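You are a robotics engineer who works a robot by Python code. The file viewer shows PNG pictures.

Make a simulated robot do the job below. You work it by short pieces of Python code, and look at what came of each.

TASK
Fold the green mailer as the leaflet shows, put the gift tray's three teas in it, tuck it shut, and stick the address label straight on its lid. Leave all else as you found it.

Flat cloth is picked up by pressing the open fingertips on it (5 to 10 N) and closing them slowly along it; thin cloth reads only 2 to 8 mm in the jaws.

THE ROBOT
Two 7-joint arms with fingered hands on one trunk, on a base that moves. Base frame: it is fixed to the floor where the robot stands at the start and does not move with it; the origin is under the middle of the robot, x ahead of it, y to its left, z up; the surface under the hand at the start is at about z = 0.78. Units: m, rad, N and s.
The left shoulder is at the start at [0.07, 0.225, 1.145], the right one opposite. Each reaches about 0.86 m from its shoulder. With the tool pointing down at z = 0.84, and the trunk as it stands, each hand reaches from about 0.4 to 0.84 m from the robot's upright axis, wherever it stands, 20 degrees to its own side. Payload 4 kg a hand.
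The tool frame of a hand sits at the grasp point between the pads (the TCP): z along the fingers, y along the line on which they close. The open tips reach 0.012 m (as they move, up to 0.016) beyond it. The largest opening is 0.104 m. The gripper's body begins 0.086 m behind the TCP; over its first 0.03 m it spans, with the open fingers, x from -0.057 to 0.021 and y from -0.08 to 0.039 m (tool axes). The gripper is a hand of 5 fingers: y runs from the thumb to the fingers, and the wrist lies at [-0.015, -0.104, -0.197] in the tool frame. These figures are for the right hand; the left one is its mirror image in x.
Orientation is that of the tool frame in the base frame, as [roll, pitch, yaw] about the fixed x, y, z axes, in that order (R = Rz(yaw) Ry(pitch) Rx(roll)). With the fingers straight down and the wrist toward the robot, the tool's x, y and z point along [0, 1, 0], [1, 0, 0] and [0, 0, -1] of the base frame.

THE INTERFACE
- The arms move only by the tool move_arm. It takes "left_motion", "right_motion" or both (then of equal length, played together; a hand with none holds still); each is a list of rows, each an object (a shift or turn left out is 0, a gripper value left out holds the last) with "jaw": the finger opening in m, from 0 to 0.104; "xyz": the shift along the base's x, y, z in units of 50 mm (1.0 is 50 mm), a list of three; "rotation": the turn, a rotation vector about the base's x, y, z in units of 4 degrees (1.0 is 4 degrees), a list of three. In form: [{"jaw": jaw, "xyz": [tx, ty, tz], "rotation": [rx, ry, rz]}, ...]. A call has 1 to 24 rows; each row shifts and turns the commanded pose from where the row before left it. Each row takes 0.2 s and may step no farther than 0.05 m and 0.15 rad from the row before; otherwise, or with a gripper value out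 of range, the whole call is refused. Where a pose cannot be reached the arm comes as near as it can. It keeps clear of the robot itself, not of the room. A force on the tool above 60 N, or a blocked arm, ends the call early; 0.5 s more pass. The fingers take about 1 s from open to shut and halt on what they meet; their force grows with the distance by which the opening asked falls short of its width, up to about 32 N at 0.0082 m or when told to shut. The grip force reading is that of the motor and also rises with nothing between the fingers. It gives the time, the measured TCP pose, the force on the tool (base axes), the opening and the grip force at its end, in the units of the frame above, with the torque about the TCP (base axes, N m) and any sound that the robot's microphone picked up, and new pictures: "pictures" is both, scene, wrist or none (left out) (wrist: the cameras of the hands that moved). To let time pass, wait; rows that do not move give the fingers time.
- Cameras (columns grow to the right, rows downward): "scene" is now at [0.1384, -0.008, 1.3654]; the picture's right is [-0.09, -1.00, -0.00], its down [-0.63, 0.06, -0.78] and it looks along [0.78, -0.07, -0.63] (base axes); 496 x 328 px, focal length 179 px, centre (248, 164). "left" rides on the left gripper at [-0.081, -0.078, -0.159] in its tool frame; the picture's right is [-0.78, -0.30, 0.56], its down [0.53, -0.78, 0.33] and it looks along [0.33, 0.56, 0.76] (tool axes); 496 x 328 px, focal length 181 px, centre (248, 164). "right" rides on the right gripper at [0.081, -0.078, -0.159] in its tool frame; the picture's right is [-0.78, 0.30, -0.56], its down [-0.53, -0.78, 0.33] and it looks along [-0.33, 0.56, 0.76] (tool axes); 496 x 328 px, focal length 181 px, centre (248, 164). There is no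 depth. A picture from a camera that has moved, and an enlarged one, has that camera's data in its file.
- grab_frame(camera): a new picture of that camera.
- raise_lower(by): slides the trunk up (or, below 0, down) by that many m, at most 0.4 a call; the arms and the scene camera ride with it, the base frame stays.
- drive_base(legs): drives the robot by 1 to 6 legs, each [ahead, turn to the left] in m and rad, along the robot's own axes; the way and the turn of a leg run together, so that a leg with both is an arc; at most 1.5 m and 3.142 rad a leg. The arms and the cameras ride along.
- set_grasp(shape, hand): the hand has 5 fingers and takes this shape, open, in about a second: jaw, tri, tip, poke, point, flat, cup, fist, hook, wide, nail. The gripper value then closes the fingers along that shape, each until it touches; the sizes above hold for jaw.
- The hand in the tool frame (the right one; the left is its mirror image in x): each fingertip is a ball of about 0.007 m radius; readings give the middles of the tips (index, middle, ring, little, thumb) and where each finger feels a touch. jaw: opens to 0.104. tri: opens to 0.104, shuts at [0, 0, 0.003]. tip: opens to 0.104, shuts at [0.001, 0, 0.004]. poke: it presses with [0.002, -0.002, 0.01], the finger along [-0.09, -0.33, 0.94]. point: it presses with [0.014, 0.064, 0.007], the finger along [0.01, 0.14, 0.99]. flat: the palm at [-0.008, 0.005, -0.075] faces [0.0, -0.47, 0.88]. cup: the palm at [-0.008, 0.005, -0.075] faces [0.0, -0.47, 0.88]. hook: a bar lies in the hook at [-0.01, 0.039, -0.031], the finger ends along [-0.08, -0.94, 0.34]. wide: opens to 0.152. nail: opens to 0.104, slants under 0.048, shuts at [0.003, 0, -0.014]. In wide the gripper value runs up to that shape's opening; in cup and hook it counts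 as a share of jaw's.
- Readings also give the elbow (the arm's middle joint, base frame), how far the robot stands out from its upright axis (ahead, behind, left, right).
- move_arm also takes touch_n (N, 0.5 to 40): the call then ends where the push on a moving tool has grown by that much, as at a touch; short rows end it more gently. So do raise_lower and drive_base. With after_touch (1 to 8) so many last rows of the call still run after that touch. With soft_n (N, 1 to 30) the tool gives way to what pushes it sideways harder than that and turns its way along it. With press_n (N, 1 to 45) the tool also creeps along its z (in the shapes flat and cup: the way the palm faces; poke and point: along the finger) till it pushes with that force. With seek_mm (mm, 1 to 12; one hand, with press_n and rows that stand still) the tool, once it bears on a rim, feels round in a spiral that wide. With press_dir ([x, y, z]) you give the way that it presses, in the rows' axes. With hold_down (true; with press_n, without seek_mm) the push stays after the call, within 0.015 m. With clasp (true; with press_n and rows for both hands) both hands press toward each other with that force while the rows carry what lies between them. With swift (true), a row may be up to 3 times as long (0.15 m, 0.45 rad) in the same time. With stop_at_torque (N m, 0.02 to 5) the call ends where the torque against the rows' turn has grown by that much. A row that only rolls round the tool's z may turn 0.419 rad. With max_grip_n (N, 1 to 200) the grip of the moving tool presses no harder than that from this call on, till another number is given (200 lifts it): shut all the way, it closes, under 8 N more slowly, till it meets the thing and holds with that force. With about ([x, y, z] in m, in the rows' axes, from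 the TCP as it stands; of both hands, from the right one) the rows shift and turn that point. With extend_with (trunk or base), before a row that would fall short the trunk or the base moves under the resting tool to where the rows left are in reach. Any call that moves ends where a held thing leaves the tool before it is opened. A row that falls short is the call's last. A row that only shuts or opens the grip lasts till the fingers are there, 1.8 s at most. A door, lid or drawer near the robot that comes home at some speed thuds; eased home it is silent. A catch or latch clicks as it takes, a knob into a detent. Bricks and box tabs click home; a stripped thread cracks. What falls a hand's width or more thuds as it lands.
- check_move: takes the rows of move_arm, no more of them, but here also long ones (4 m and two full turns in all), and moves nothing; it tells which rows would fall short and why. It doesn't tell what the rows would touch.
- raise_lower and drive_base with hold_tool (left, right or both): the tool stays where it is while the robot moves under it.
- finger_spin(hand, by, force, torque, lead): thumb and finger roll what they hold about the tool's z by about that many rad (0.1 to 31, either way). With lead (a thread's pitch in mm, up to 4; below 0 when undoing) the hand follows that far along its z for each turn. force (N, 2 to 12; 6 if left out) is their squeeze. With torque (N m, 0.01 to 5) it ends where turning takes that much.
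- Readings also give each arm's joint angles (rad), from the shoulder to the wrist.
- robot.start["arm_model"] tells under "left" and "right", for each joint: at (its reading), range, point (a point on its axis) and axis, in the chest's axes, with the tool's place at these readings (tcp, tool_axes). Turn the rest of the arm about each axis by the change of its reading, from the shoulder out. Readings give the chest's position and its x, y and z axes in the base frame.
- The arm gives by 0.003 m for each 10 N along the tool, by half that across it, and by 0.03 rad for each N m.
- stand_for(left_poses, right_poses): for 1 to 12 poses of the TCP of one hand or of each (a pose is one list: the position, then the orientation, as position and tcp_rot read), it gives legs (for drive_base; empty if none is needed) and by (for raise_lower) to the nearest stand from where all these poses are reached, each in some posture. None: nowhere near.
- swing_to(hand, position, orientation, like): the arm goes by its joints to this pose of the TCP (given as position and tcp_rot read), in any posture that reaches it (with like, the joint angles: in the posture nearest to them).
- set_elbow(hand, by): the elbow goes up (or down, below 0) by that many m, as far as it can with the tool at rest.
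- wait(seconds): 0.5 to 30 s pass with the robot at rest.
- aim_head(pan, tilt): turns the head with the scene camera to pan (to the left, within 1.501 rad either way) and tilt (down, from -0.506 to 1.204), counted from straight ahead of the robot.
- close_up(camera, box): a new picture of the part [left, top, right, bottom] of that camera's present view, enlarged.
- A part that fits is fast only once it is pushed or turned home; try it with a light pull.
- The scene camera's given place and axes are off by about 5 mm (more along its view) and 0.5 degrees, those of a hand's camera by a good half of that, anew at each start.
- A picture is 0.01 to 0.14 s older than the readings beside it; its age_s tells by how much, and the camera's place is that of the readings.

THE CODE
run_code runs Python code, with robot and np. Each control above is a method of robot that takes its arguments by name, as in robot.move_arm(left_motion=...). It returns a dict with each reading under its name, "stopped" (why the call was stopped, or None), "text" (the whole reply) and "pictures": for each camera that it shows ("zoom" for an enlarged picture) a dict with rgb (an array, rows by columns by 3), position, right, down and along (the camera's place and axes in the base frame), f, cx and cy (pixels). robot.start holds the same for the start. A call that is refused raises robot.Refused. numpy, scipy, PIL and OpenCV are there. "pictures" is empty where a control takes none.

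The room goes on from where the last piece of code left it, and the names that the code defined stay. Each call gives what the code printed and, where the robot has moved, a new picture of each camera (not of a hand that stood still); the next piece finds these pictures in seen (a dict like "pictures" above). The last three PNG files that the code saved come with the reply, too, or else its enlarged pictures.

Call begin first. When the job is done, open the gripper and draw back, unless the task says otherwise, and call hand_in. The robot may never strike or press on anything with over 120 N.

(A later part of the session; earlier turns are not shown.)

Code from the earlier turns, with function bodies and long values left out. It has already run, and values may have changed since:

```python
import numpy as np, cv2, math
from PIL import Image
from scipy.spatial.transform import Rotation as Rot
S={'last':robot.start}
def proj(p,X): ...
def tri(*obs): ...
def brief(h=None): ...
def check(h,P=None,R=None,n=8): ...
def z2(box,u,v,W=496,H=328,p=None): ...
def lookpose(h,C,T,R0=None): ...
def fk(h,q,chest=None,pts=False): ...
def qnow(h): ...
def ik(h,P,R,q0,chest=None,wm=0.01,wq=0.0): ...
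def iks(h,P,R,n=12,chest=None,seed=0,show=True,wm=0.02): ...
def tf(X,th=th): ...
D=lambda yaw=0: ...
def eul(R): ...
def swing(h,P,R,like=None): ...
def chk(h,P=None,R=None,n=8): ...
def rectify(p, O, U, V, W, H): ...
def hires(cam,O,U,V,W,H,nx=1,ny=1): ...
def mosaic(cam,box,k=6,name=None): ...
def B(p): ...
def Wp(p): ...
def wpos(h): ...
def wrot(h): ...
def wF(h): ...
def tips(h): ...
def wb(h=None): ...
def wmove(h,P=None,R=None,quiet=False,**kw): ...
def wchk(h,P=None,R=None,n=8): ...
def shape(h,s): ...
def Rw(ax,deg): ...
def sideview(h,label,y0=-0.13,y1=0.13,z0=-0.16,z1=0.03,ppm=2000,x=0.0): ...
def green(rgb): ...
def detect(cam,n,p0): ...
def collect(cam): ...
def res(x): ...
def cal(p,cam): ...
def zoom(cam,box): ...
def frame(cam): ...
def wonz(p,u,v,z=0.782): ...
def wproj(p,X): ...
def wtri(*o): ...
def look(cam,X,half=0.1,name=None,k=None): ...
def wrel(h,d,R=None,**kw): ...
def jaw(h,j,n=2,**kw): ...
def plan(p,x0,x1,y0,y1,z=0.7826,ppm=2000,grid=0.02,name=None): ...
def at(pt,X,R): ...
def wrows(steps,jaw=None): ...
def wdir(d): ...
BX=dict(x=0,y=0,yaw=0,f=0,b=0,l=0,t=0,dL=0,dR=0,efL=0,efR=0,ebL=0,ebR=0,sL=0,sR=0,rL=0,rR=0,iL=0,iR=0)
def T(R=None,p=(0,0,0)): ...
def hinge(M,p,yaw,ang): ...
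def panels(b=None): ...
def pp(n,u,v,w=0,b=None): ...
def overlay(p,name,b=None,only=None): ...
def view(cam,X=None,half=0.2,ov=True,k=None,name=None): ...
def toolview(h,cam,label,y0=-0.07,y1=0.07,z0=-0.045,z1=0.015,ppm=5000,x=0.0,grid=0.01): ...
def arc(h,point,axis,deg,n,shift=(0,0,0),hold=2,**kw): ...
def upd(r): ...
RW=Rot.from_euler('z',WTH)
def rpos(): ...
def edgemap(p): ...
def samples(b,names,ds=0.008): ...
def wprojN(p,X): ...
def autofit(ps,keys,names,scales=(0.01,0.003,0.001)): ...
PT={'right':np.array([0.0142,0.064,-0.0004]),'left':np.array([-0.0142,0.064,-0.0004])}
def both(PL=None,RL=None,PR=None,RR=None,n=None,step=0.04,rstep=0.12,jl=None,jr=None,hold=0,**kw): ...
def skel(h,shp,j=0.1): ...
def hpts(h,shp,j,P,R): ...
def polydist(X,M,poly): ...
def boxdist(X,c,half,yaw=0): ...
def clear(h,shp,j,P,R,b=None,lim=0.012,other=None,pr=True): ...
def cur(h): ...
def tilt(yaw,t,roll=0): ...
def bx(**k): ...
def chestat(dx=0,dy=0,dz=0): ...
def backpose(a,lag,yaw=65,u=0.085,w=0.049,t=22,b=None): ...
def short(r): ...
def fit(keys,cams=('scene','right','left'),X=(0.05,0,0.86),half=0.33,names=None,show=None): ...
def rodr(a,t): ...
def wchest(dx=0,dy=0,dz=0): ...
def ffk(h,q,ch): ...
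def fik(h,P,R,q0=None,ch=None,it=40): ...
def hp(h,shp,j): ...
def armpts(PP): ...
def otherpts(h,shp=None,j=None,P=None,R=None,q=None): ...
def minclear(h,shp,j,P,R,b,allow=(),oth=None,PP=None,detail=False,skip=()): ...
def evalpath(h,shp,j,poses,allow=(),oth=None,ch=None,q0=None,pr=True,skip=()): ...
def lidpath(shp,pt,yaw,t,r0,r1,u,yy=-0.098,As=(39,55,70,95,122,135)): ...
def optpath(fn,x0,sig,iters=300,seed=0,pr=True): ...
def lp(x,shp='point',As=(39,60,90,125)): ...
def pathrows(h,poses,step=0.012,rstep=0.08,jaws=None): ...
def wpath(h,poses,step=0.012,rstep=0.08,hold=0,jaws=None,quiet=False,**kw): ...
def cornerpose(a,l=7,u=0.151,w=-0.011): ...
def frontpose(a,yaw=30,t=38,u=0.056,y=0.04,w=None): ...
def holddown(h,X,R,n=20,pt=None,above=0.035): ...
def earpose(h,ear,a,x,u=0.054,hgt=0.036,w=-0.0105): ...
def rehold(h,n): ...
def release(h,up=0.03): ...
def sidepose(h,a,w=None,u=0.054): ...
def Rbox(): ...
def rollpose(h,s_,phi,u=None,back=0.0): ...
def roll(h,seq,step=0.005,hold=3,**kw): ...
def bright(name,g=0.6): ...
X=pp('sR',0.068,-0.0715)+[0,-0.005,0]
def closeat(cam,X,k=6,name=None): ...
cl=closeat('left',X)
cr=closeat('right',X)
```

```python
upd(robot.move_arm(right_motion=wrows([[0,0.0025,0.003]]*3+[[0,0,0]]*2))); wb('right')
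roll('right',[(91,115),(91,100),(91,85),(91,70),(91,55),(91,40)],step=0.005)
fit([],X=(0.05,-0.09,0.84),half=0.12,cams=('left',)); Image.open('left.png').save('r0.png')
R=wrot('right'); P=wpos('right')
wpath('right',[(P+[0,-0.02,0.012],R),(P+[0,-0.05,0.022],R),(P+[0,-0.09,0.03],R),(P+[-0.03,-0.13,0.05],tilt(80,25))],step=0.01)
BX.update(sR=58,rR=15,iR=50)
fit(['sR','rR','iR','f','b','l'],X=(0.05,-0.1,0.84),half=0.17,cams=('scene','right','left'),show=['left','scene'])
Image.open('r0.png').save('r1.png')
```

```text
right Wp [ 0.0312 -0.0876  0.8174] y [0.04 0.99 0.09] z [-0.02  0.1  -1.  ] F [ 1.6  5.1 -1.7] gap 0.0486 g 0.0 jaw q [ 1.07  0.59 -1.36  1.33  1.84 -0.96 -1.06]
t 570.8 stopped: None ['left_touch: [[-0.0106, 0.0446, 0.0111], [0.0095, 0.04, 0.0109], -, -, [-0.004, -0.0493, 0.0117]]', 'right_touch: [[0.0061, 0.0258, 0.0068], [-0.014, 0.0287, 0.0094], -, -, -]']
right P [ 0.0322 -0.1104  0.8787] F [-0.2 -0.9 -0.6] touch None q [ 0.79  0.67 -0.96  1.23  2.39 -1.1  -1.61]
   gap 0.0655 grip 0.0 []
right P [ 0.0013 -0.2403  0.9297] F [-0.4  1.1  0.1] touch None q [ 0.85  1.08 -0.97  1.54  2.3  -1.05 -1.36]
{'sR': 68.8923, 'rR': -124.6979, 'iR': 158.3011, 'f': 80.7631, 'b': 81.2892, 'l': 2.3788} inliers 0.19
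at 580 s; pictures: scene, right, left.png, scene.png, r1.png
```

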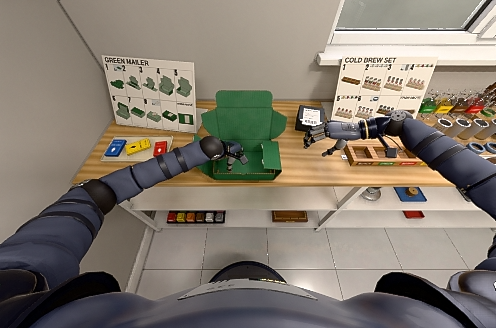

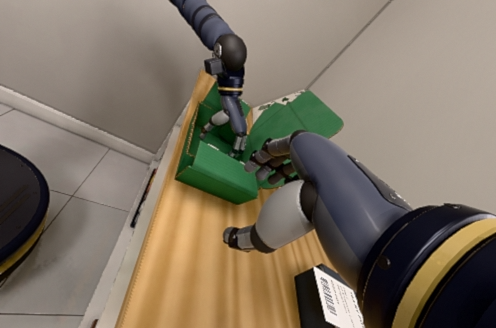

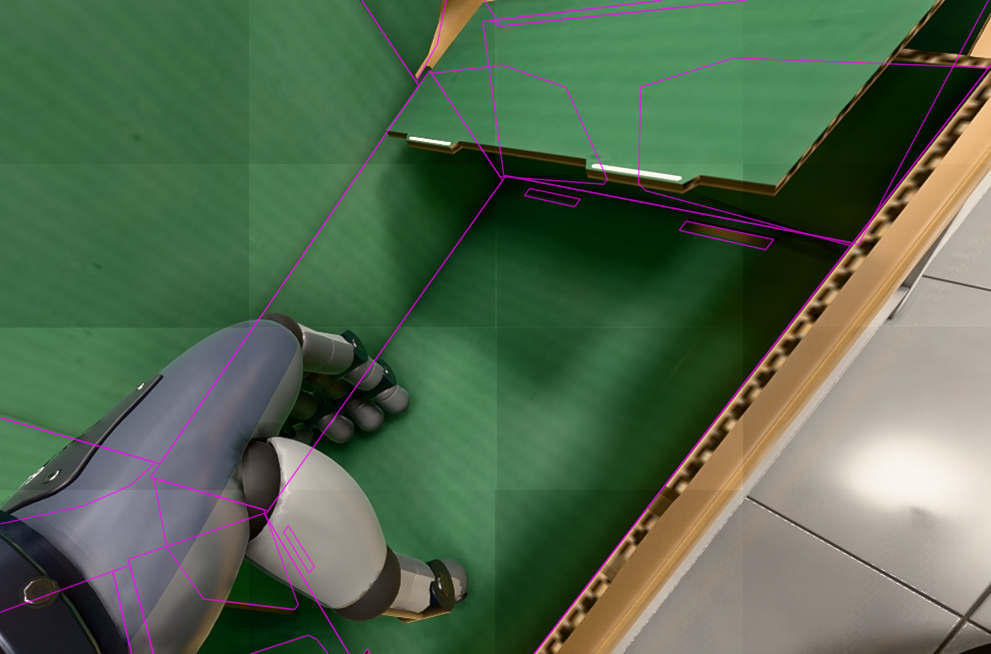

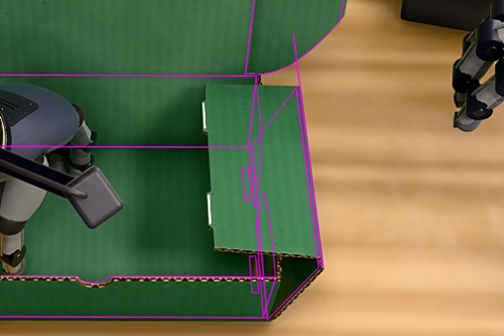

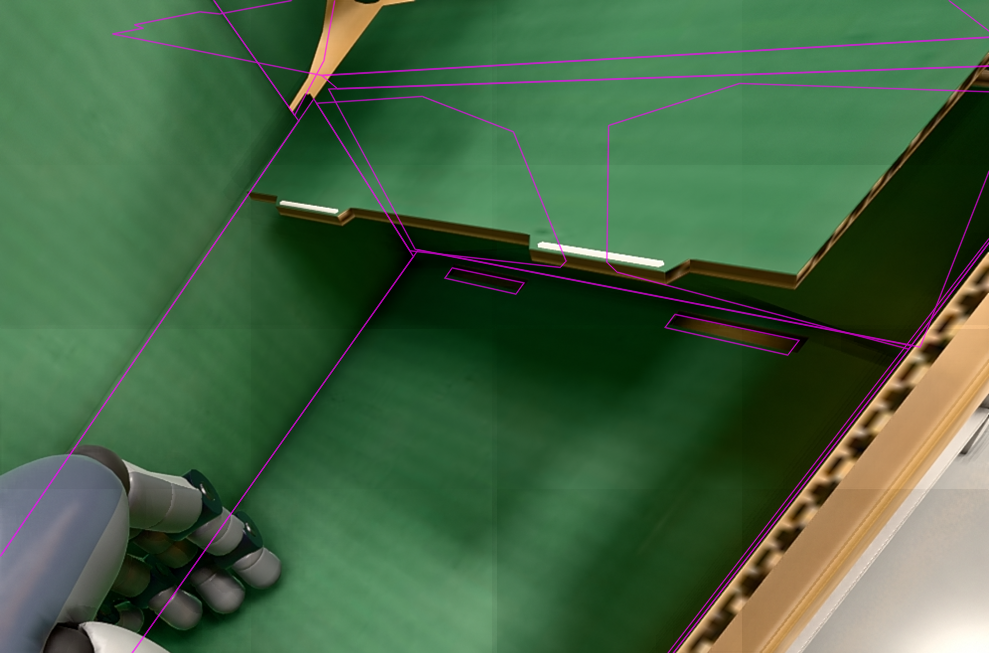

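```python
BX.update(sR=69,rR=40,iR=72,b=82,l=0,f=81)
jaw('right',0.02)
Rv=tilt(5,52); Pv=np.array([-0.035,-0.205,0.835])
path=[([-0.06,-0.27,0.92],tilt(45,20),BX),([-0.06,-0.24,0.87],tilt(15,35),BX),(Pv,Rv,BX)]
evalpath('right','jaw',0.02,path,[],otherpts('left'))
r=robot.check_move(right_motion=pathrows('right',path,0.08,0.3)); print(r['text'].split('\n')[0])
if r['text'].startswith('every'):
    wpath('right',path,step=0.025)
    p=view('right',[-0.02,-0.105,0.825],0.085,k=6); bright('right.png'); print(Wp(p['position']))
    Image.fromarray(np.uint8(255*(p['rgb']/255.)**0.55)).save('r0.png')
```

```text
[-0.06 -0.27  0.92] q [ 0.78  1.5  -1.19  2.11  1.73 -0.29 -0.49] e 0.0001 ['thumb-table 127', 'index-rR 136', 'index-iR 136', 'index-sR 137']
[-0.06 -0.24  0.87] q [ 0.64  1.32 -1.48  2.26  2.41  0.79 -1.25] e 0.0008 ['thumb-table 75', 'index-sR 96', 'index-rR 96', 'index-iR 97']
[-0.035 -0.205  0.835] q [ 0.43  0.98 -1.43  2.02  2.    1.15 -1.12] e 0.0000 ['thumb-table 32', 'index-rR 57', 'index-sR 57', 'index-iR 61']
every row is in reach
right P [-0.0352 -0.2036  0.8329] F [ 0.3 -0.  -0.1] touch None q [-0.39  0.34 -0.23  2.01 -1.36 -0.25  1.59]
[-0.2157 -0.1378  0.8703]
at 586 s; pictures: scene, right, right.png, r0.png
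```

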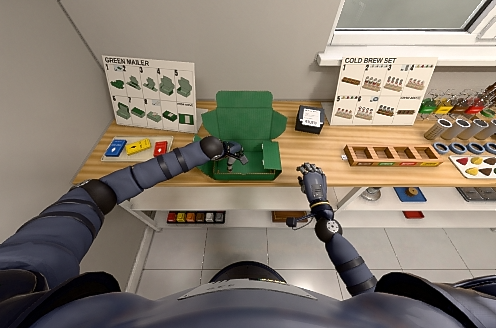

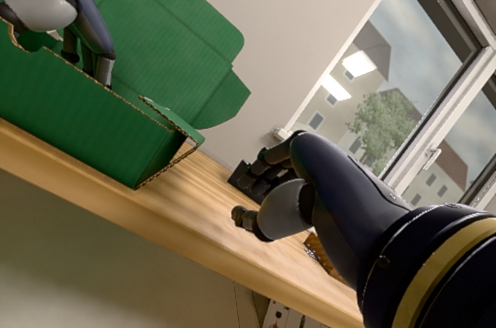

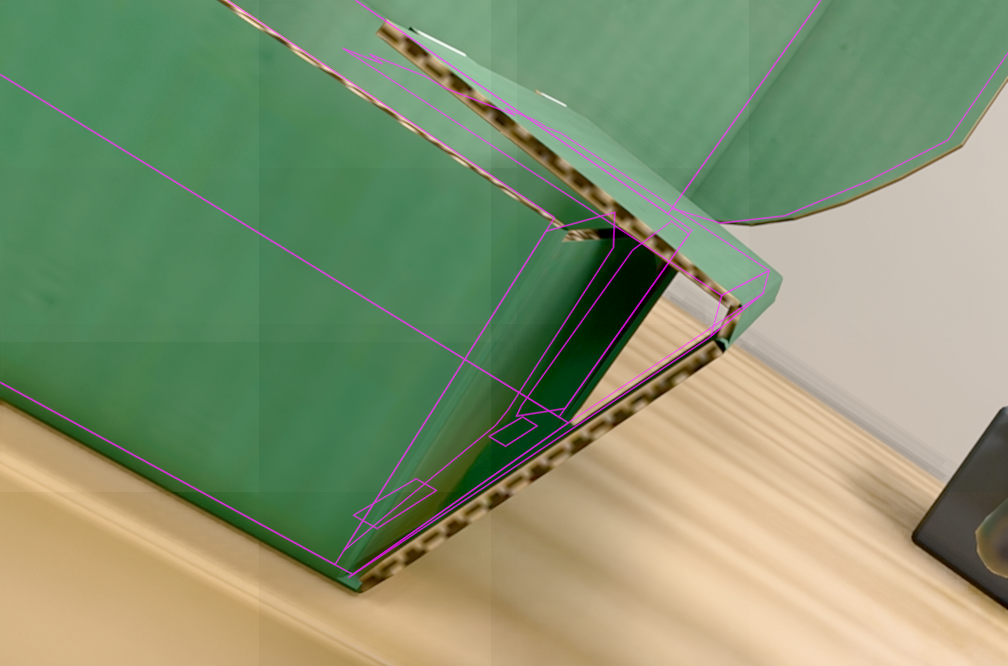

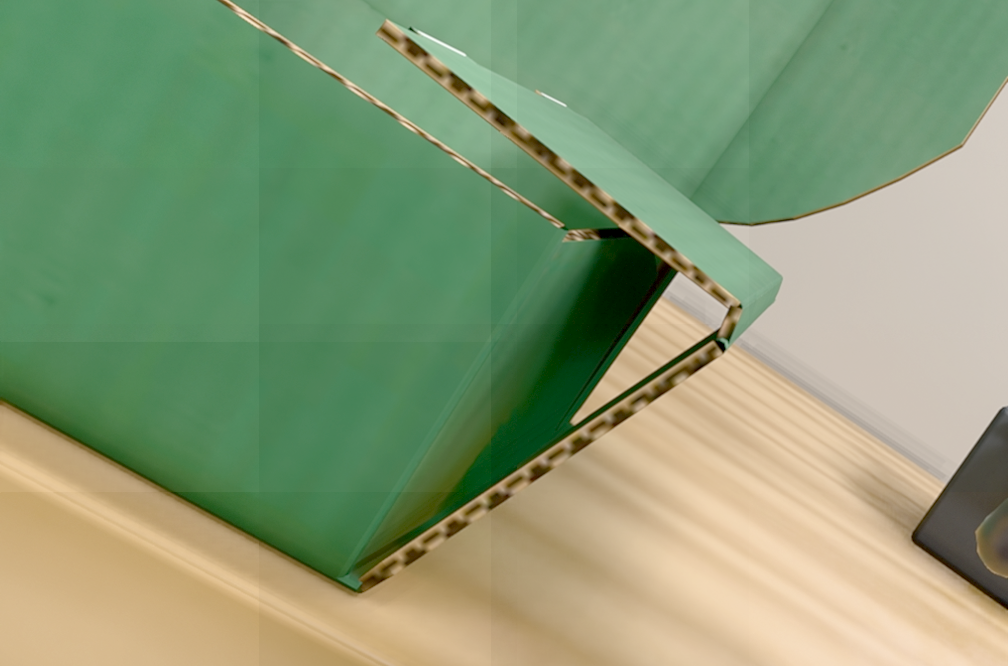

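```python
def profile(p,sg,xo=-0.0715,name='prof.png',s0=-0.04,s1=0.06,h0=-0.01,h1=0.09,ppm=9000):
    O=pp('base',xo,-sg*(0.116-s0),h1); U=pp('base',xo,-sg*(0.116-s1),h1)-O; V_=np.array([0,0,h0-h1])
    W=int((s1-s0)*ppm);H=int((h1-h0)*ppm)
    im=rectify(p,B(O),RW.apply(U),V_,W,H); im=np.uint8(255*(im/255.)**0.6).copy(); ov=im.copy()
    for s_ in np.arange(s0,s1,0.01): u=int(round((s_-s0)*ppm)); cv2.line(ov,(u,0),(u,H),(255,255,255),1); cv2.putText(ov,'%d'%round(s_*1000),(u+2,H-4),0,0.5,(0,0,255),2)
    for h_ in np.arange(h0,h1,0.01): v=int(round((h1-h_)*ppm)); cv2.line(ov,(0,v),(W,v),(255,255,255),1); cv2.putText(ov,'%d'%round(h_*1000),(2,v-2),0,0.5,(0,0,255),2)
    Image.fromarray(cv2.addWeighted(im,0.6,ov,0.4,0)).save(name)
profile(p,1)
```

```text
at 586 s; pictures: prof.png
```

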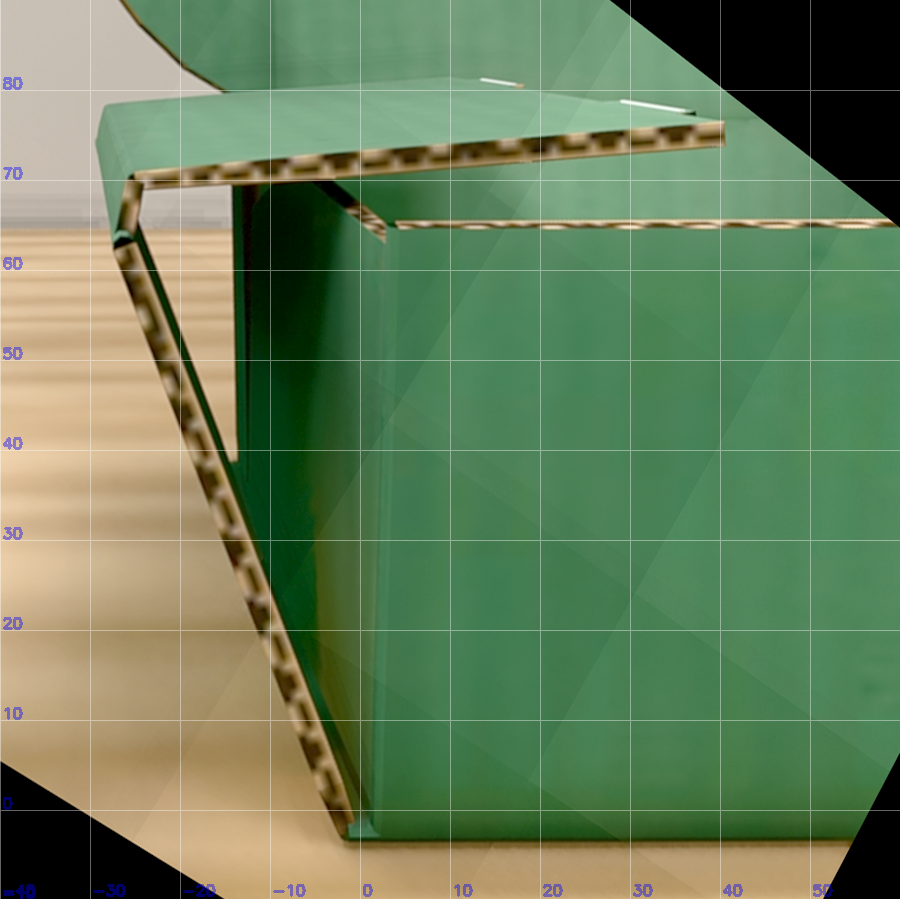

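```python
BX.update(sR=69,rR=34,iR=72)
wmove('right',[-0.085,-0.19,0.83],tilt(8,45),quiet=True); shape('right','point')
R=tilt(15,35)
def fp(a): return (at(PT['right'],pp('f',0.054,0.05,-0.0095,bx(f=a)),R),R,bx(f=max(a,81)))
evalpath('right','point',0.1,[fp(62),fp(80),fp(93)],[('index','f')],otherpts('left'))
wpath('right',[(fp(62)[0]+[-0.01,-0.05,0],R),fp(62),fp(76)],step=0.015)
for a in (84,88,91,93,95):
    wpath('right',[fp(a)],step=0.002,hold=3)
    if wF('right')[0]<-4: break
fit(['f'],cams=('scene','left'),X=(0.0,-0.03,0.83),half=0.15,names=['f'],show=[])
wpath('right',[fp(80),fp(65)],step=0.004)
fit(['f'],cams=('scene','left'),X=(0.0,-0.03,0.83),half=0.15,names=['f'])
```

```text
[-0.111 -0.068  0.788] q [-0.27  0.43 -0.71  2.1  -0.84 -0.64  1.04] e 0.0000 ['index-table 42', 'index-iR 45', 'index-base 47', 'middle-f 53']
[-0.096 -0.069  0.796] q [-0.22  0.43 -0.72  2.1  -0.77 -0.67  1.  ] e 0.0000 ['index-iR 30', 'middle-f 37', 'ring-efR 42', 'index-table 46']
[-0.084 -0.069  0.799] q [-0.18  0.43 -0.72  2.09 -0.73 -0.68  0.99] e 0.0003 ['index-iR 19', 'middle-f 38', 'ring-efR 43', 'index-base 47']
right P [-0.1008 -0.0681  0.7945] F [ 0.5  0.1 -0.8] touch None q [-0.25  0.43 -0.71  2.1  -0.78 -0.66  1.  ]
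right P [-0.0921 -0.0688  0.7982] F [-0.6  0.3 -0.3] touch [[0.0097, 0.0671, 0.0044], None, None, None, None] q [-0.22  0.43 -0.7   2.1  -0.76 -0.65  1.  ]
right P [-0.0909 -0.0694  0.7983] F [-1.   0.3 -0.4] touch [[0.0107, 0.0695, 0.0052], None, None, None, None] q [-0.21  0.43 -0.7   2.1  -0.74 -0.67  0.98]
right P [-0.0844 -0.0692  0.8   ] F [-5.8 -1.8  0.5] touch [[0.0104, 0.0684, 0.0061], None, None, None, None] q [-0.2   0.42 -0.7   2.09 -0.75 -0.66  0.98]
{'f': 91.0086} inliers 0.84
right P [-0.106  -0.0676  0.7885] F [-0.2 -0.3 -0.4] touch None q [-0.26  0.43 -0.7   2.1  -0.8  -0.64  1.02]
{'f': 83.7148} inliers 0.79
at 598 s; pictures: scene, right, scene.png, left.png
```

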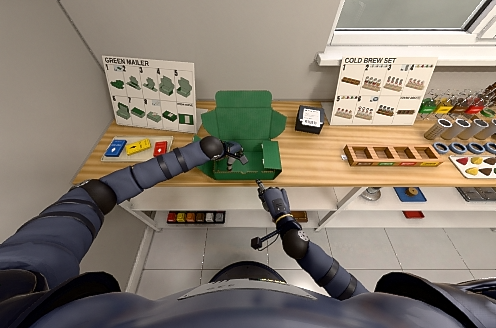

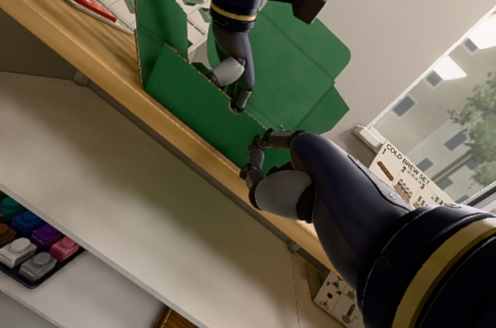

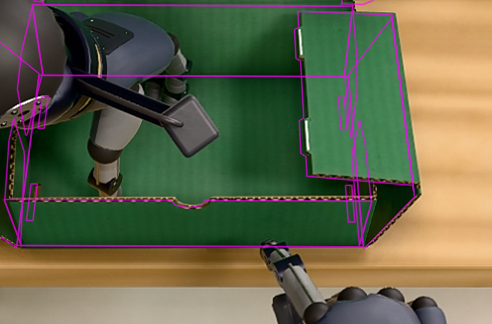

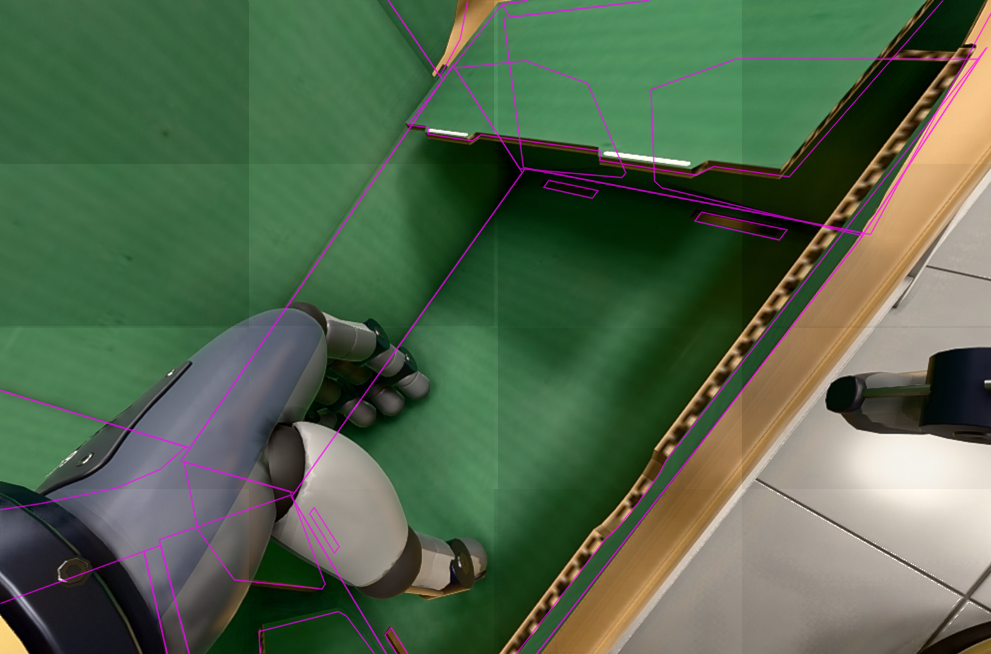

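```python
wb()
view('scene',half=0.3,ov=False); view('right',half=0.25,ov=False); view('left',half=0.25,ov=False)
for c in ('scene','right','left'): bright(c+'.png',0.75)
```

```text
left Wp [0.0455 0.0477 0.7924] y [ 0.91 -0.42  0.01] z [ 0.01 -0.   -1.  ] F [ 0.5 -0.5 20.2] gap 0.0686 g 0.6 jaw q [ 0.85  0.51 -1.23  1.64  0.55 -1.03  0.7 ]
right Wp [-0.106  -0.0676  0.7885] y [0.8  0.21 0.57] z [ 0.54  0.15 -0.82] F [-0.2 -0.3 -0.4] gap 0.0961 g 0.1 point q [-0.26  0.43 -0.7   2.1  -0.8  -0.64  1.02]
t 597.9 stopped: None ['left_touch: [-, [0.0066, 0.0412, 0.0115], -, -, [-0.003, -0.048, 0.0107]]']
at 598 s; pictures: scene.png, right.png, left.png
```

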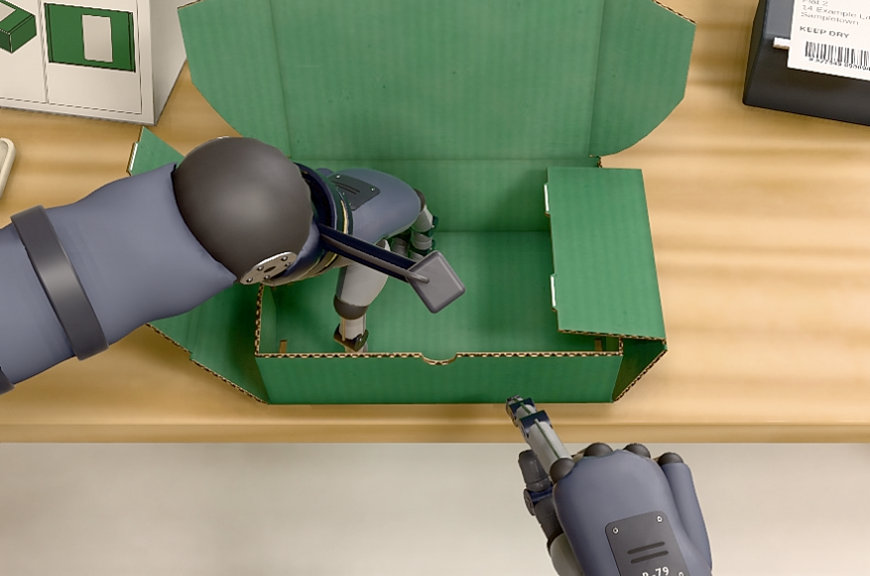

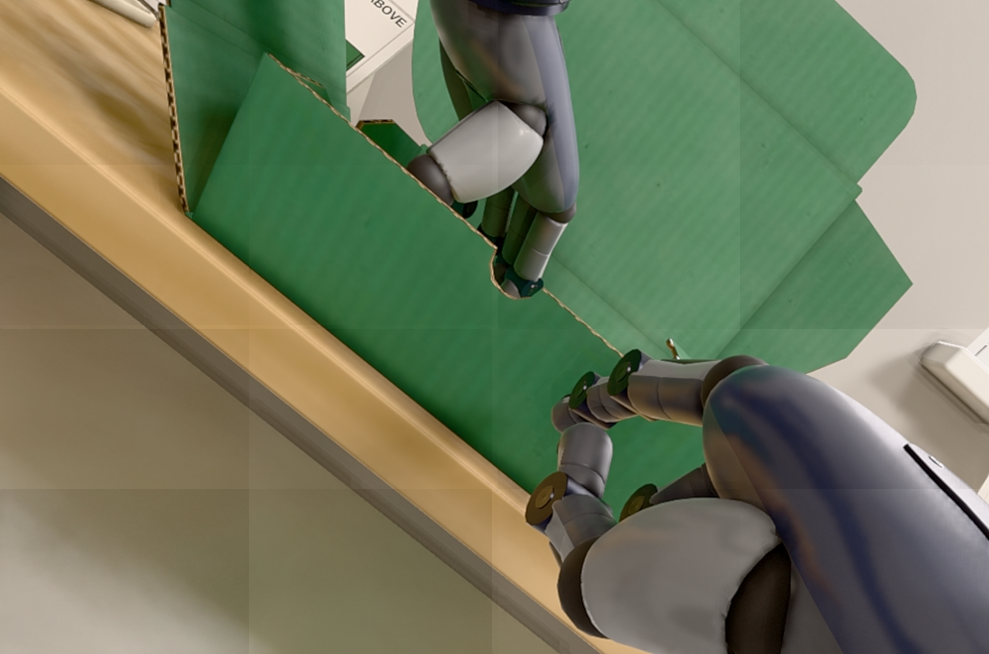

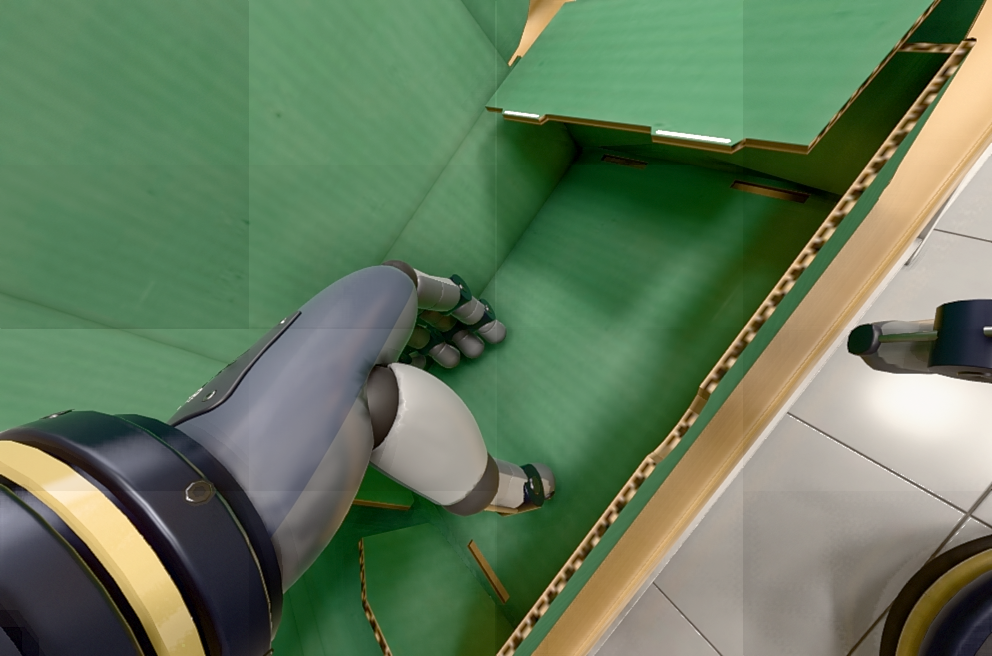

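```python
P0,R0_=wpos('right').copy(),wrot('right')
print(tips('right')[0])
ps=[frontpose(a,yaw=15,t=38,y=0.04) for a in (80,84,88,91,92)]
for p in ps: print(np.round(p[0],4), np.round(p[0]+p[1].apply(PT['right']),4))
print(pp('f',0.056,0.04,0))
evalpath('right','point',0.096,ps,allow=[('index','f')],oth=otherpts('left'))
```

```text
[-0.0614 -0.0406  0.8231]
[-0.095  -0.058   0.7956] [-0.0502 -0.0313  0.8353]
[-0.0921 -0.0583  0.7979] [-0.0465 -0.0313  0.8366]
[-0.089  -0.0585  0.8   ] [-0.0426 -0.0314  0.8376]
[-0.0866 -0.0586  0.8014] [-0.0397 -0.0314  0.8382]
[-0.0858 -0.0587  0.8018] [-0.0387 -0.0314  0.8383]
[-0.0363 -0.0314  0.8377]
[-0.095 -0.058  0.796] q [-0.26  0.38 -0.69  2.06 -0.89 -0.59  1.06] e 0.0001 ['index-iR 36', 'middle-f 37', 'ring-efR 45', 'index-table 48']
[-0.092 -0.058  0.798] q [-0.23  0.39 -0.71  2.07 -0.83 -0.63  1.02] e 0.0000 ['index-iR 33', 'middle-f 38', 'ring-efR 46', 'index-table 49']
[-0.089 -0.058  0.8  ] q [-0.21  0.4  -0.72  2.08 -0.77 -0.67  0.98] e 0.0000 ['index-iR 30', 'middle-f 38', 'ring-efR 46', 'index-base 50']
[-0.087 -0.059  0.801] q [-0.19  0.41 -0.73  2.09 -0.73 -0.69  0.96] e 0.0000 ['index-iR 28', 'middle-f 39', 'ring-efR 46', 'index-base 50']
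[-0.086 -0.059  0.802] q [-0.18  0.41 -0.73  2.09 -0.72 -0.7   0.95] e 0.0001 ['index-iR 27', 'middle-f 39', 'ring-efR 47', 'index-base 50']
at 598 s; pictures: none, as the robot has not moved
```

```python
def Fm(h='right',t=0.6):
    upd(robot.wait(seconds=t)); return wF(h)
for a in (80,84,86,88,90,91.5):
    wpath('right',[frontpose(a,yaw=15,t=38,y=0.04)],step=0.006,quiet=True); print(a,np.round(Fm(),2),np.round(tips('right')[0],4))
for k in range(4): print('wait',np.round(Fm(t=6),2))
for a in (90,88,86,84,82,78):
    wpath('right',[frontpose(a,yaw=15,t=38,y=0.04)],step=0.006,quiet=True); print(a,np.round(Fm(),2),np.round(tips('right')[0],4))
fit(['x','y','yaw','f','b','l','sL'],show=['scene']); print({k:round(v,4) for k,v in BX.items()})
```

```text
80 [ 0.22 -0.35  0.2 ] [-0.0529 -0.0325  0.8328]
84 [-0.03  0.41 -0.2 ] [-0.0493 -0.032   0.8356]
86 [-0.35  0.1   0.3 ] [-0.047  -0.0313  0.8351]
88 [-0.54  0.67 -1.  ] [-0.0436 -0.0322  0.8346]
90 [-2.09 -1.01 -0.1 ] [-0.04   -0.0315  0.838 ]
91.5 [-0.25  1.08  0.5 ] [-0.0417 -0.0299  0.8368]
wait [-1.39  0.07  0.8 ]
wait [-1.61  0.41 -1.  ]
wait [-1.39  1.01  0.  ]
wait [-1.71  0.07 -0.4 ]
90 [-1.14  0.26 -1.3 ] [-0.0402 -0.0328  0.8388]
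88 [-0.32  0.32  0.3 ] [-0.0448 -0.0331  0.8379]
86 [-0.98  0.1  -0.4 ] [-0.0473 -0.0319  0.8342]
84 [-0.22  0.35 -0.6 ] [-0.048  -0.0304  0.8351]
82 [-0.88  0.76 -0.8 ] [-0.05   -0.0324  0.8341]
78 [-0.38 -0.44  0.1 ] [-0.0531 -0.0304  0.8327]
{'x': 0.0453, 'y': 0.0072, 'yaw': 0.215, 'f': 82.502, 'b': 80.4263, 'l': 1.0325, 'sL': 55.5116} inliers 0.34
{'x': 0.0453, 'y': 0.0072, 'yaw': 0.215, 'f': 82.502, 'b': 80.4263, 'l': 1.0325, 't': 0.532, 'dL': 0, 'dR': 22.0168, 'efL': 87, 'efR': 91, 'ebL': 87, 'ebR': 91, 'sL': 55.5116, 'sR': 69, 'rL': 0.8392, 'rR': 34, 'iL': 0, 'iR': 72, 'z': 0.782, 'pitch': 0}
at 637 s; pictures: scene, right, right.png, left.png, scene.png
```

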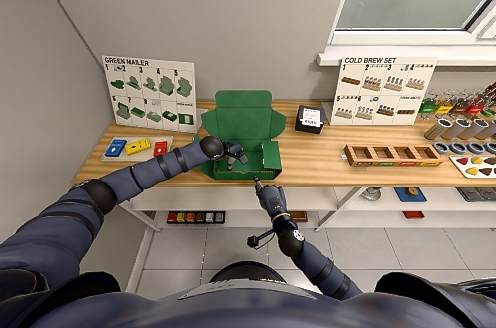

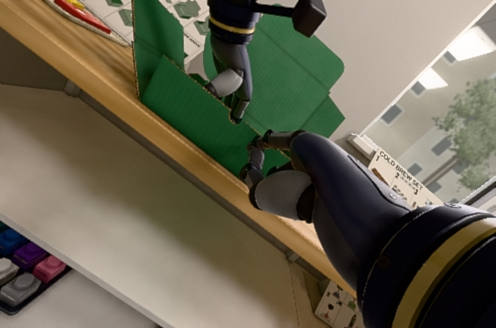

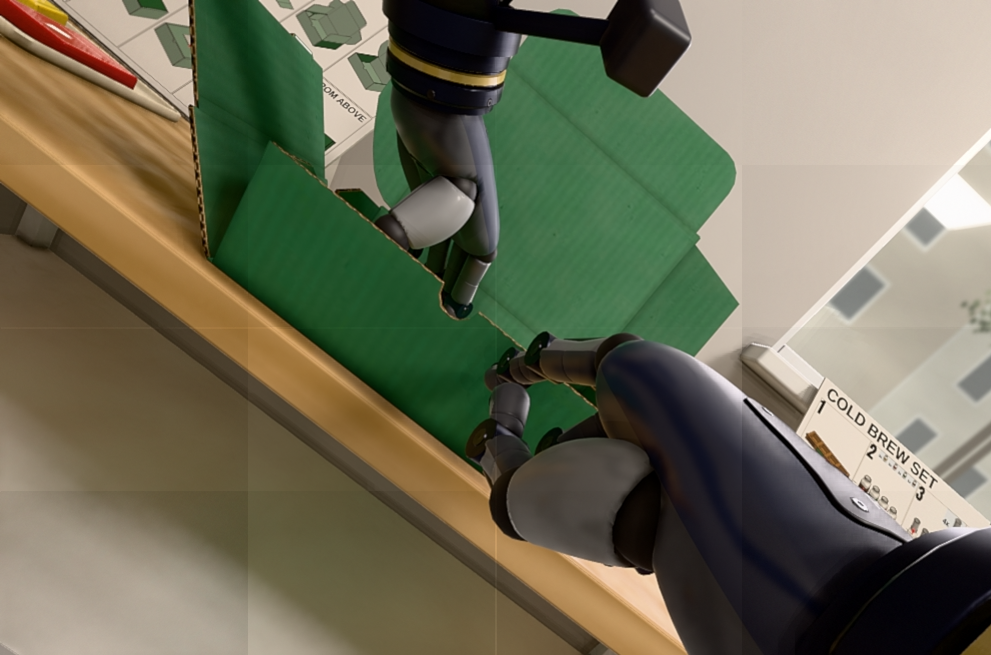

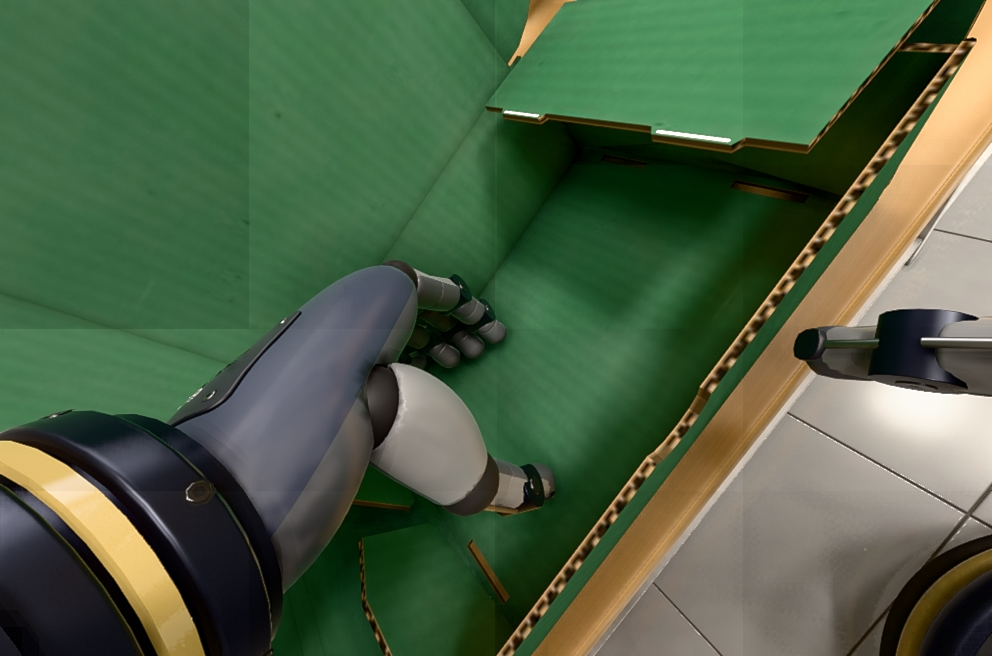

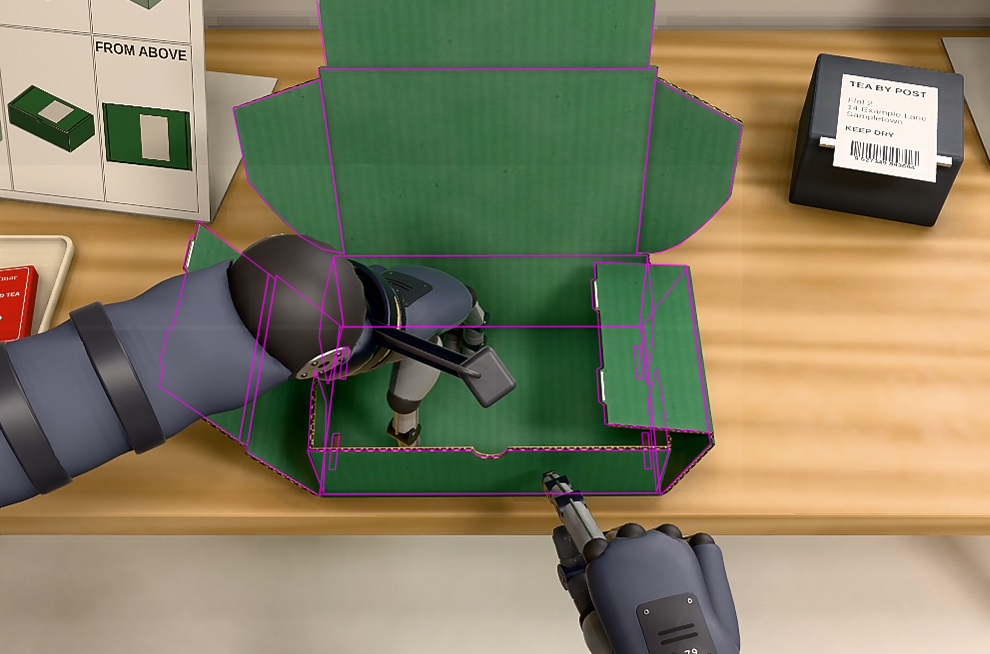

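```python
wrel('right',[-0.03,-0.02,0.01],quiet=True)
release('left',0.04)
wrel('left',[0,0,0.07],quiet=True); wb()
print(np.round(np.array(S['left_fingertips']),4))
for n,a,b,r in skel('left','jaw',0.07): print(n,np.round(a,3),np.round(b,3),r)
def earspose(df,db,u=0.040,dz=0.0,t=0):
    b=bx(f=df,b=db)
    def top(e):
        sg={'ebL':-1,'efL':1}[e]; return pp(e,u,sg*(0.0655-u/0.045*0.003),0,b)
    Ft=top('ebL')+[0,0,0.007+dz]; Th=top('efL')+[0,0,0.0075+dz]
    L=np.linalg.norm(Ft-Th); j=np.sqrt(L**2-0.006**2)-0.015
    fi=np.array([-0.006,j/2+0.007,0.004]); th=np.array([0,-j/2-0.008,0.0025])
    R=Rot.align_vectors([Ft-Th,Rw('x',t).apply([0,0,-1])],[fi-th,[0,0,1]],weights=[1000,1])[0]
    return at(fi,Ft,R),R,b,j
for a in ((83,80.5),(91,91)):
    p=earspose(*a); print(p[3],p[1].as_euler('xyz',degrees=True))
    evalpath('left','jaw',p[3],[p[:3]],allow=[('index','ebL'),('thumb','efL')])
```

```text
left Wp [0.0427 0.0491 0.8898] y [ 0.91 -0.42  0.  ] z [ 0. -0. -1.] F [ 0.1  0.6 -0.1] gap 0.0683 g 0.0 jaw q [ 0.99  0.55 -1.16  1.8   0.69 -1.24  0.71]
right Wp [-0.1225 -0.0765  0.8039] y [0.76 0.2  0.62] z [ 0.6   0.16 -0.79] F [-0.2  0.2  0.5] gap 0.0 g 0.1 point q [-0.37  0.43 -0.65  2.15 -0.95 -0.56  1.09]
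t 639.9 stopped: None []
[[-0.0055  0.0419  0.0046]
 [ 0.0105  0.0425  0.0038]
 [ 0.0264  0.0431 -0.0001]
 [ 0.0434  0.0442 -0.0132]
 [-0.0001 -0.0436  0.0033]]
wrist [ 0.015 -0.104 -0.197] [ 0.015 -0.103 -0.196] 0.046
flange [ 0.015 -0.092 -0.181] [ 0.015 -0.068 -0.149] 0.037
palm [ 0.005 -0.048 -0.115] [-0.002  0.028 -0.083] 0.014
palm [ 0.015 -0.048 -0.115] [ 0.014  0.03  -0.083] 0.014
palm [ 0.022 -0.048 -0.115] [ 0.028  0.026 -0.083] 0.014
palm [ 0.028 -0.048 -0.115] [ 0.042  0.018 -0.083] 0.014
cam [ 0.015 -0.08  -0.165] [-0.081 -0.082 -0.165] 0.012
cam [-0.081 -0.08  -0.162] [-0.086 -0.09  -0.175] 0.027
index [-0.004  0.03  -0.082] [-0.006  0.037 -0.035] 0.009000000000000001
index [-0.006  0.037 -0.035] [-0.006  0.04  -0.012] 0.008
index [-0.006  0.04  -0.012] [-0.006  0.041  0.003] 0.007
middle [ 0.012  0.032 -0.08 ] [ 0.011  0.052 -0.04 ] 0.009000000000000001
middle [ 0.011  0.052 -0.04 ] [ 0.011  0.048 -0.013] 0.008
middle [ 0.011  0.048 -0.013] [0.011 0.042 0.004] 0.007
ring [ 0.028  0.028 -0.084] [ 0.028  0.049 -0.044] 0.009000000000000001
ring [ 0.028  0.049 -0.044] [ 0.028  0.047 -0.017] 0.008
ring [ 0.028  0.047 -0.017] [0.028 0.043 0.   ] 0.007
little [ 0.043  0.02  -0.088] [ 0.043  0.04  -0.054] 0.009000000000000001
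little [ 0.043  0.04  -0.054] [ 0.043  0.043 -0.033] 0.008
little [ 0.043  0.043 -0.033] [ 0.043  0.042 -0.017] 0.007
thumb [-0.008 -0.028 -0.1  ] [-0.004 -0.037 -0.051] 0.013000000000000001
thumb [-0.004 -0.037 -0.051] [-0.002 -0.042 -0.02 ] 0.009000000000000001
thumb [-0.002 -0.042 -0.02 ] [-0.    -0.042  0.002] 0.007
0.07177995428269222 [178.6469   0.0935  94.1691]
[0.047 0.125 0.861] q [ 0.89  0.62 -1.15  1.85  0.44 -1.42  1.16] e 0.0000 ['little-iL 8', 'middle-ebL 10', 'ring-rL 13', 'ring-sL 17']
0.05065693280384813 [179.2966   0.0643  95.4361]
[0.045 0.125 0.855] q [ 0.88  0.62 -1.16  1.84  0.43 -1.43  1.18] e 0.0000 ['little-iL 4', 'ring-rL 8', 'middle-ebL 10', 'ring-sL 11']
at 640 s; pictures: scene, right, left
```

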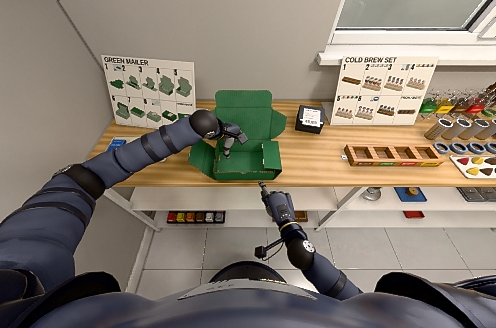

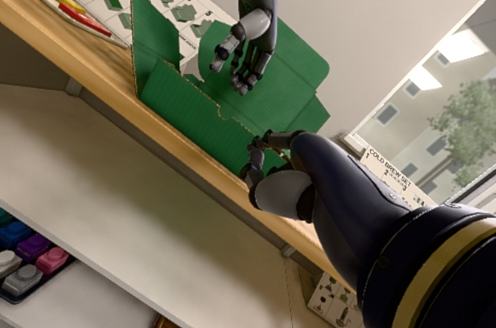

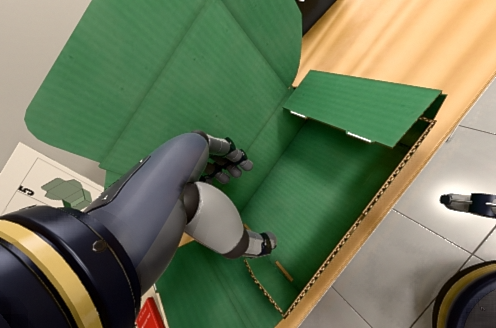

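```python
print(np.round(np.array(S['right_fingertips']),4), S['right_finger_gap'])
p=earspose(83,80.5,dz=0.028)
mid=(p[0]+[0,-0.02,0.012],p[1],p[2])
evalpath('left','jaw',0.07,[mid,p[:3]])
wpath('left',[mid,p],step=0.02,jaws=[0.072,0.072],hold=2)
X=pp('base',0,0.113,0.06)
view('scene',X,half=0.11,ov=True); view('left',X,half=0.11,ov=True); view('right',X,half=0.11,ov=True)
```

```text
[[ 0.0143  0.0619 -0.0002]
 [-0.0098 -0.0068 -0.0574]
 [-0.0254 -0.0107 -0.0626]
 [-0.0369 -0.01   -0.0663]
 [ 0.0173  0.0308 -0.0277]] 0.0
[0.047 0.105 0.901] q [ 0.98  0.58 -1.16  1.88  0.5  -1.51  1.18] e 0.0001 ['middle-dL 38', 'middle-l 38', 'middle-ebL 39', 'thumb-efL 44']
[0.047 0.125 0.889] q [ 0.95  0.64 -1.15  1.89  0.5  -1.46  1.17] e 0.0000 ['little-iL 23', 'index-ebL 28', 'thumb-efL 28', 'middle-dL 36']
left P [0.0442 0.1245 0.8914] F [ 0.4 -0.5  0.3] touch None q [ 0.92  0.62 -1.11  1.9   0.48 -1.49  1.14]
at 642 s; pictures: scene, left, scene.png, left.png, right.png
```

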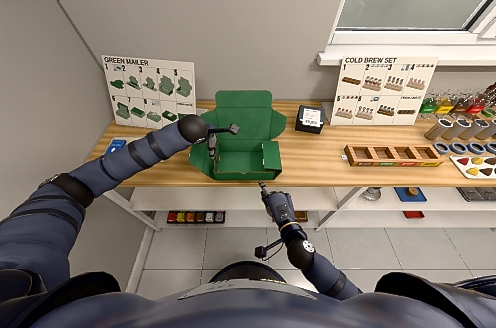

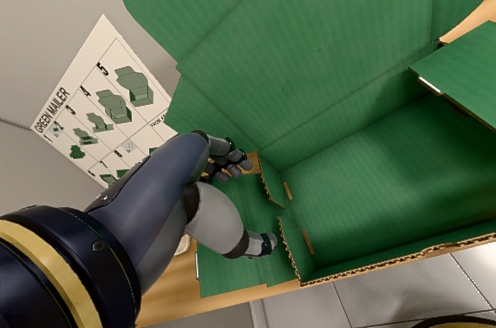

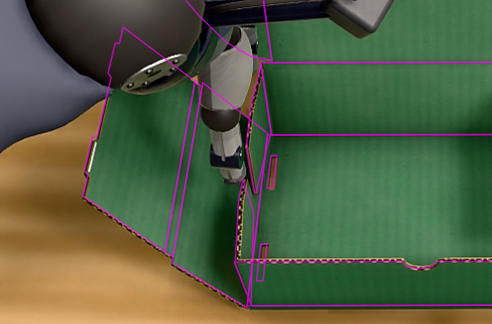

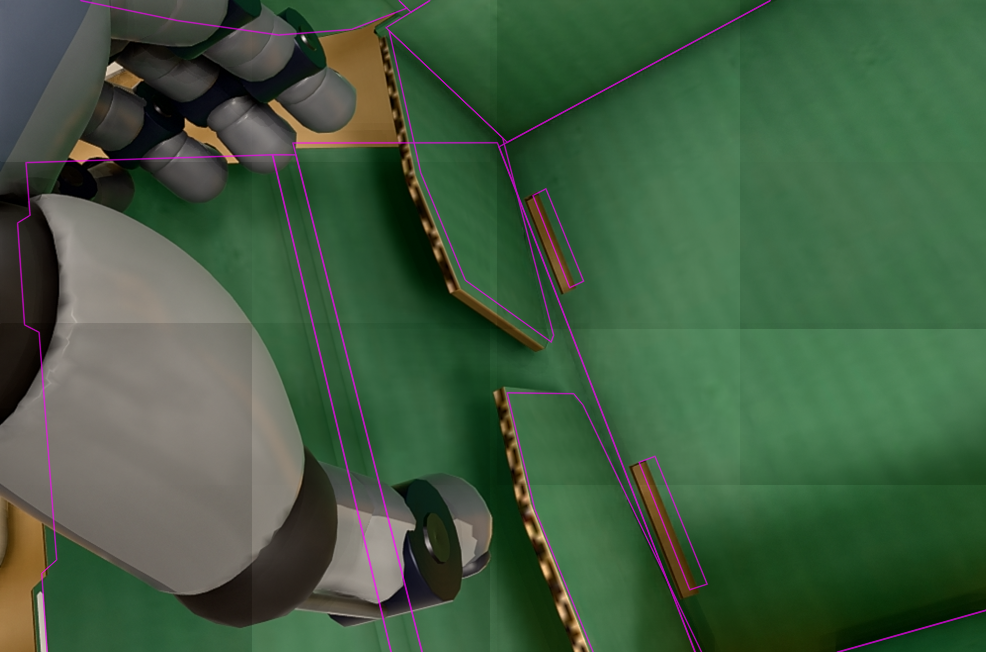

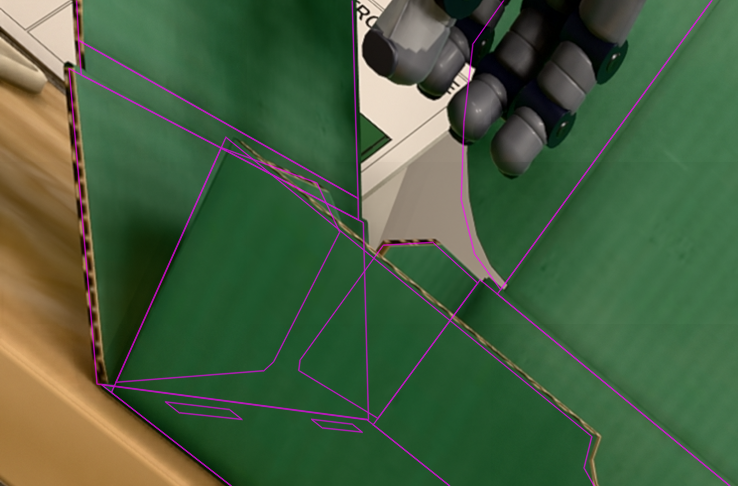

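```python
BX['y']=0.008
p=earspose(83,80.5,dz=0.003)
wpath('left',[p],step=0.008,hold=3); wpath('left',[p],step=0.008,hold=3); print(np.round(p[0],4), S['left_finger_gap'])
X=pp('base',0,0.113,0.065)
view('scene',X,half=0.07,ov=False); view('left',X,half=0.08,ov=False); view('right',X,half=0.09,ov=False)
for c in ('scene','right','left'): bright(c+'.png',0.7)
```

```text
left P [0.0465 0.1256 0.8605] F [ 0.3  0.5 -0.6] touch None q [ 0.87  0.62 -1.13  1.86  0.43 -1.42  1.15]
left P [0.0488 0.1269 0.865 ] F [ 0.4 -0.6  1.1] touch None q [ 0.88  0.62 -1.12  1.86  0.43 -1.43  1.14]
[0.0466 0.1261 0.8635] 0.0694
at 645 s; pictures: scene, left, scene.png, right.png, left.png
```

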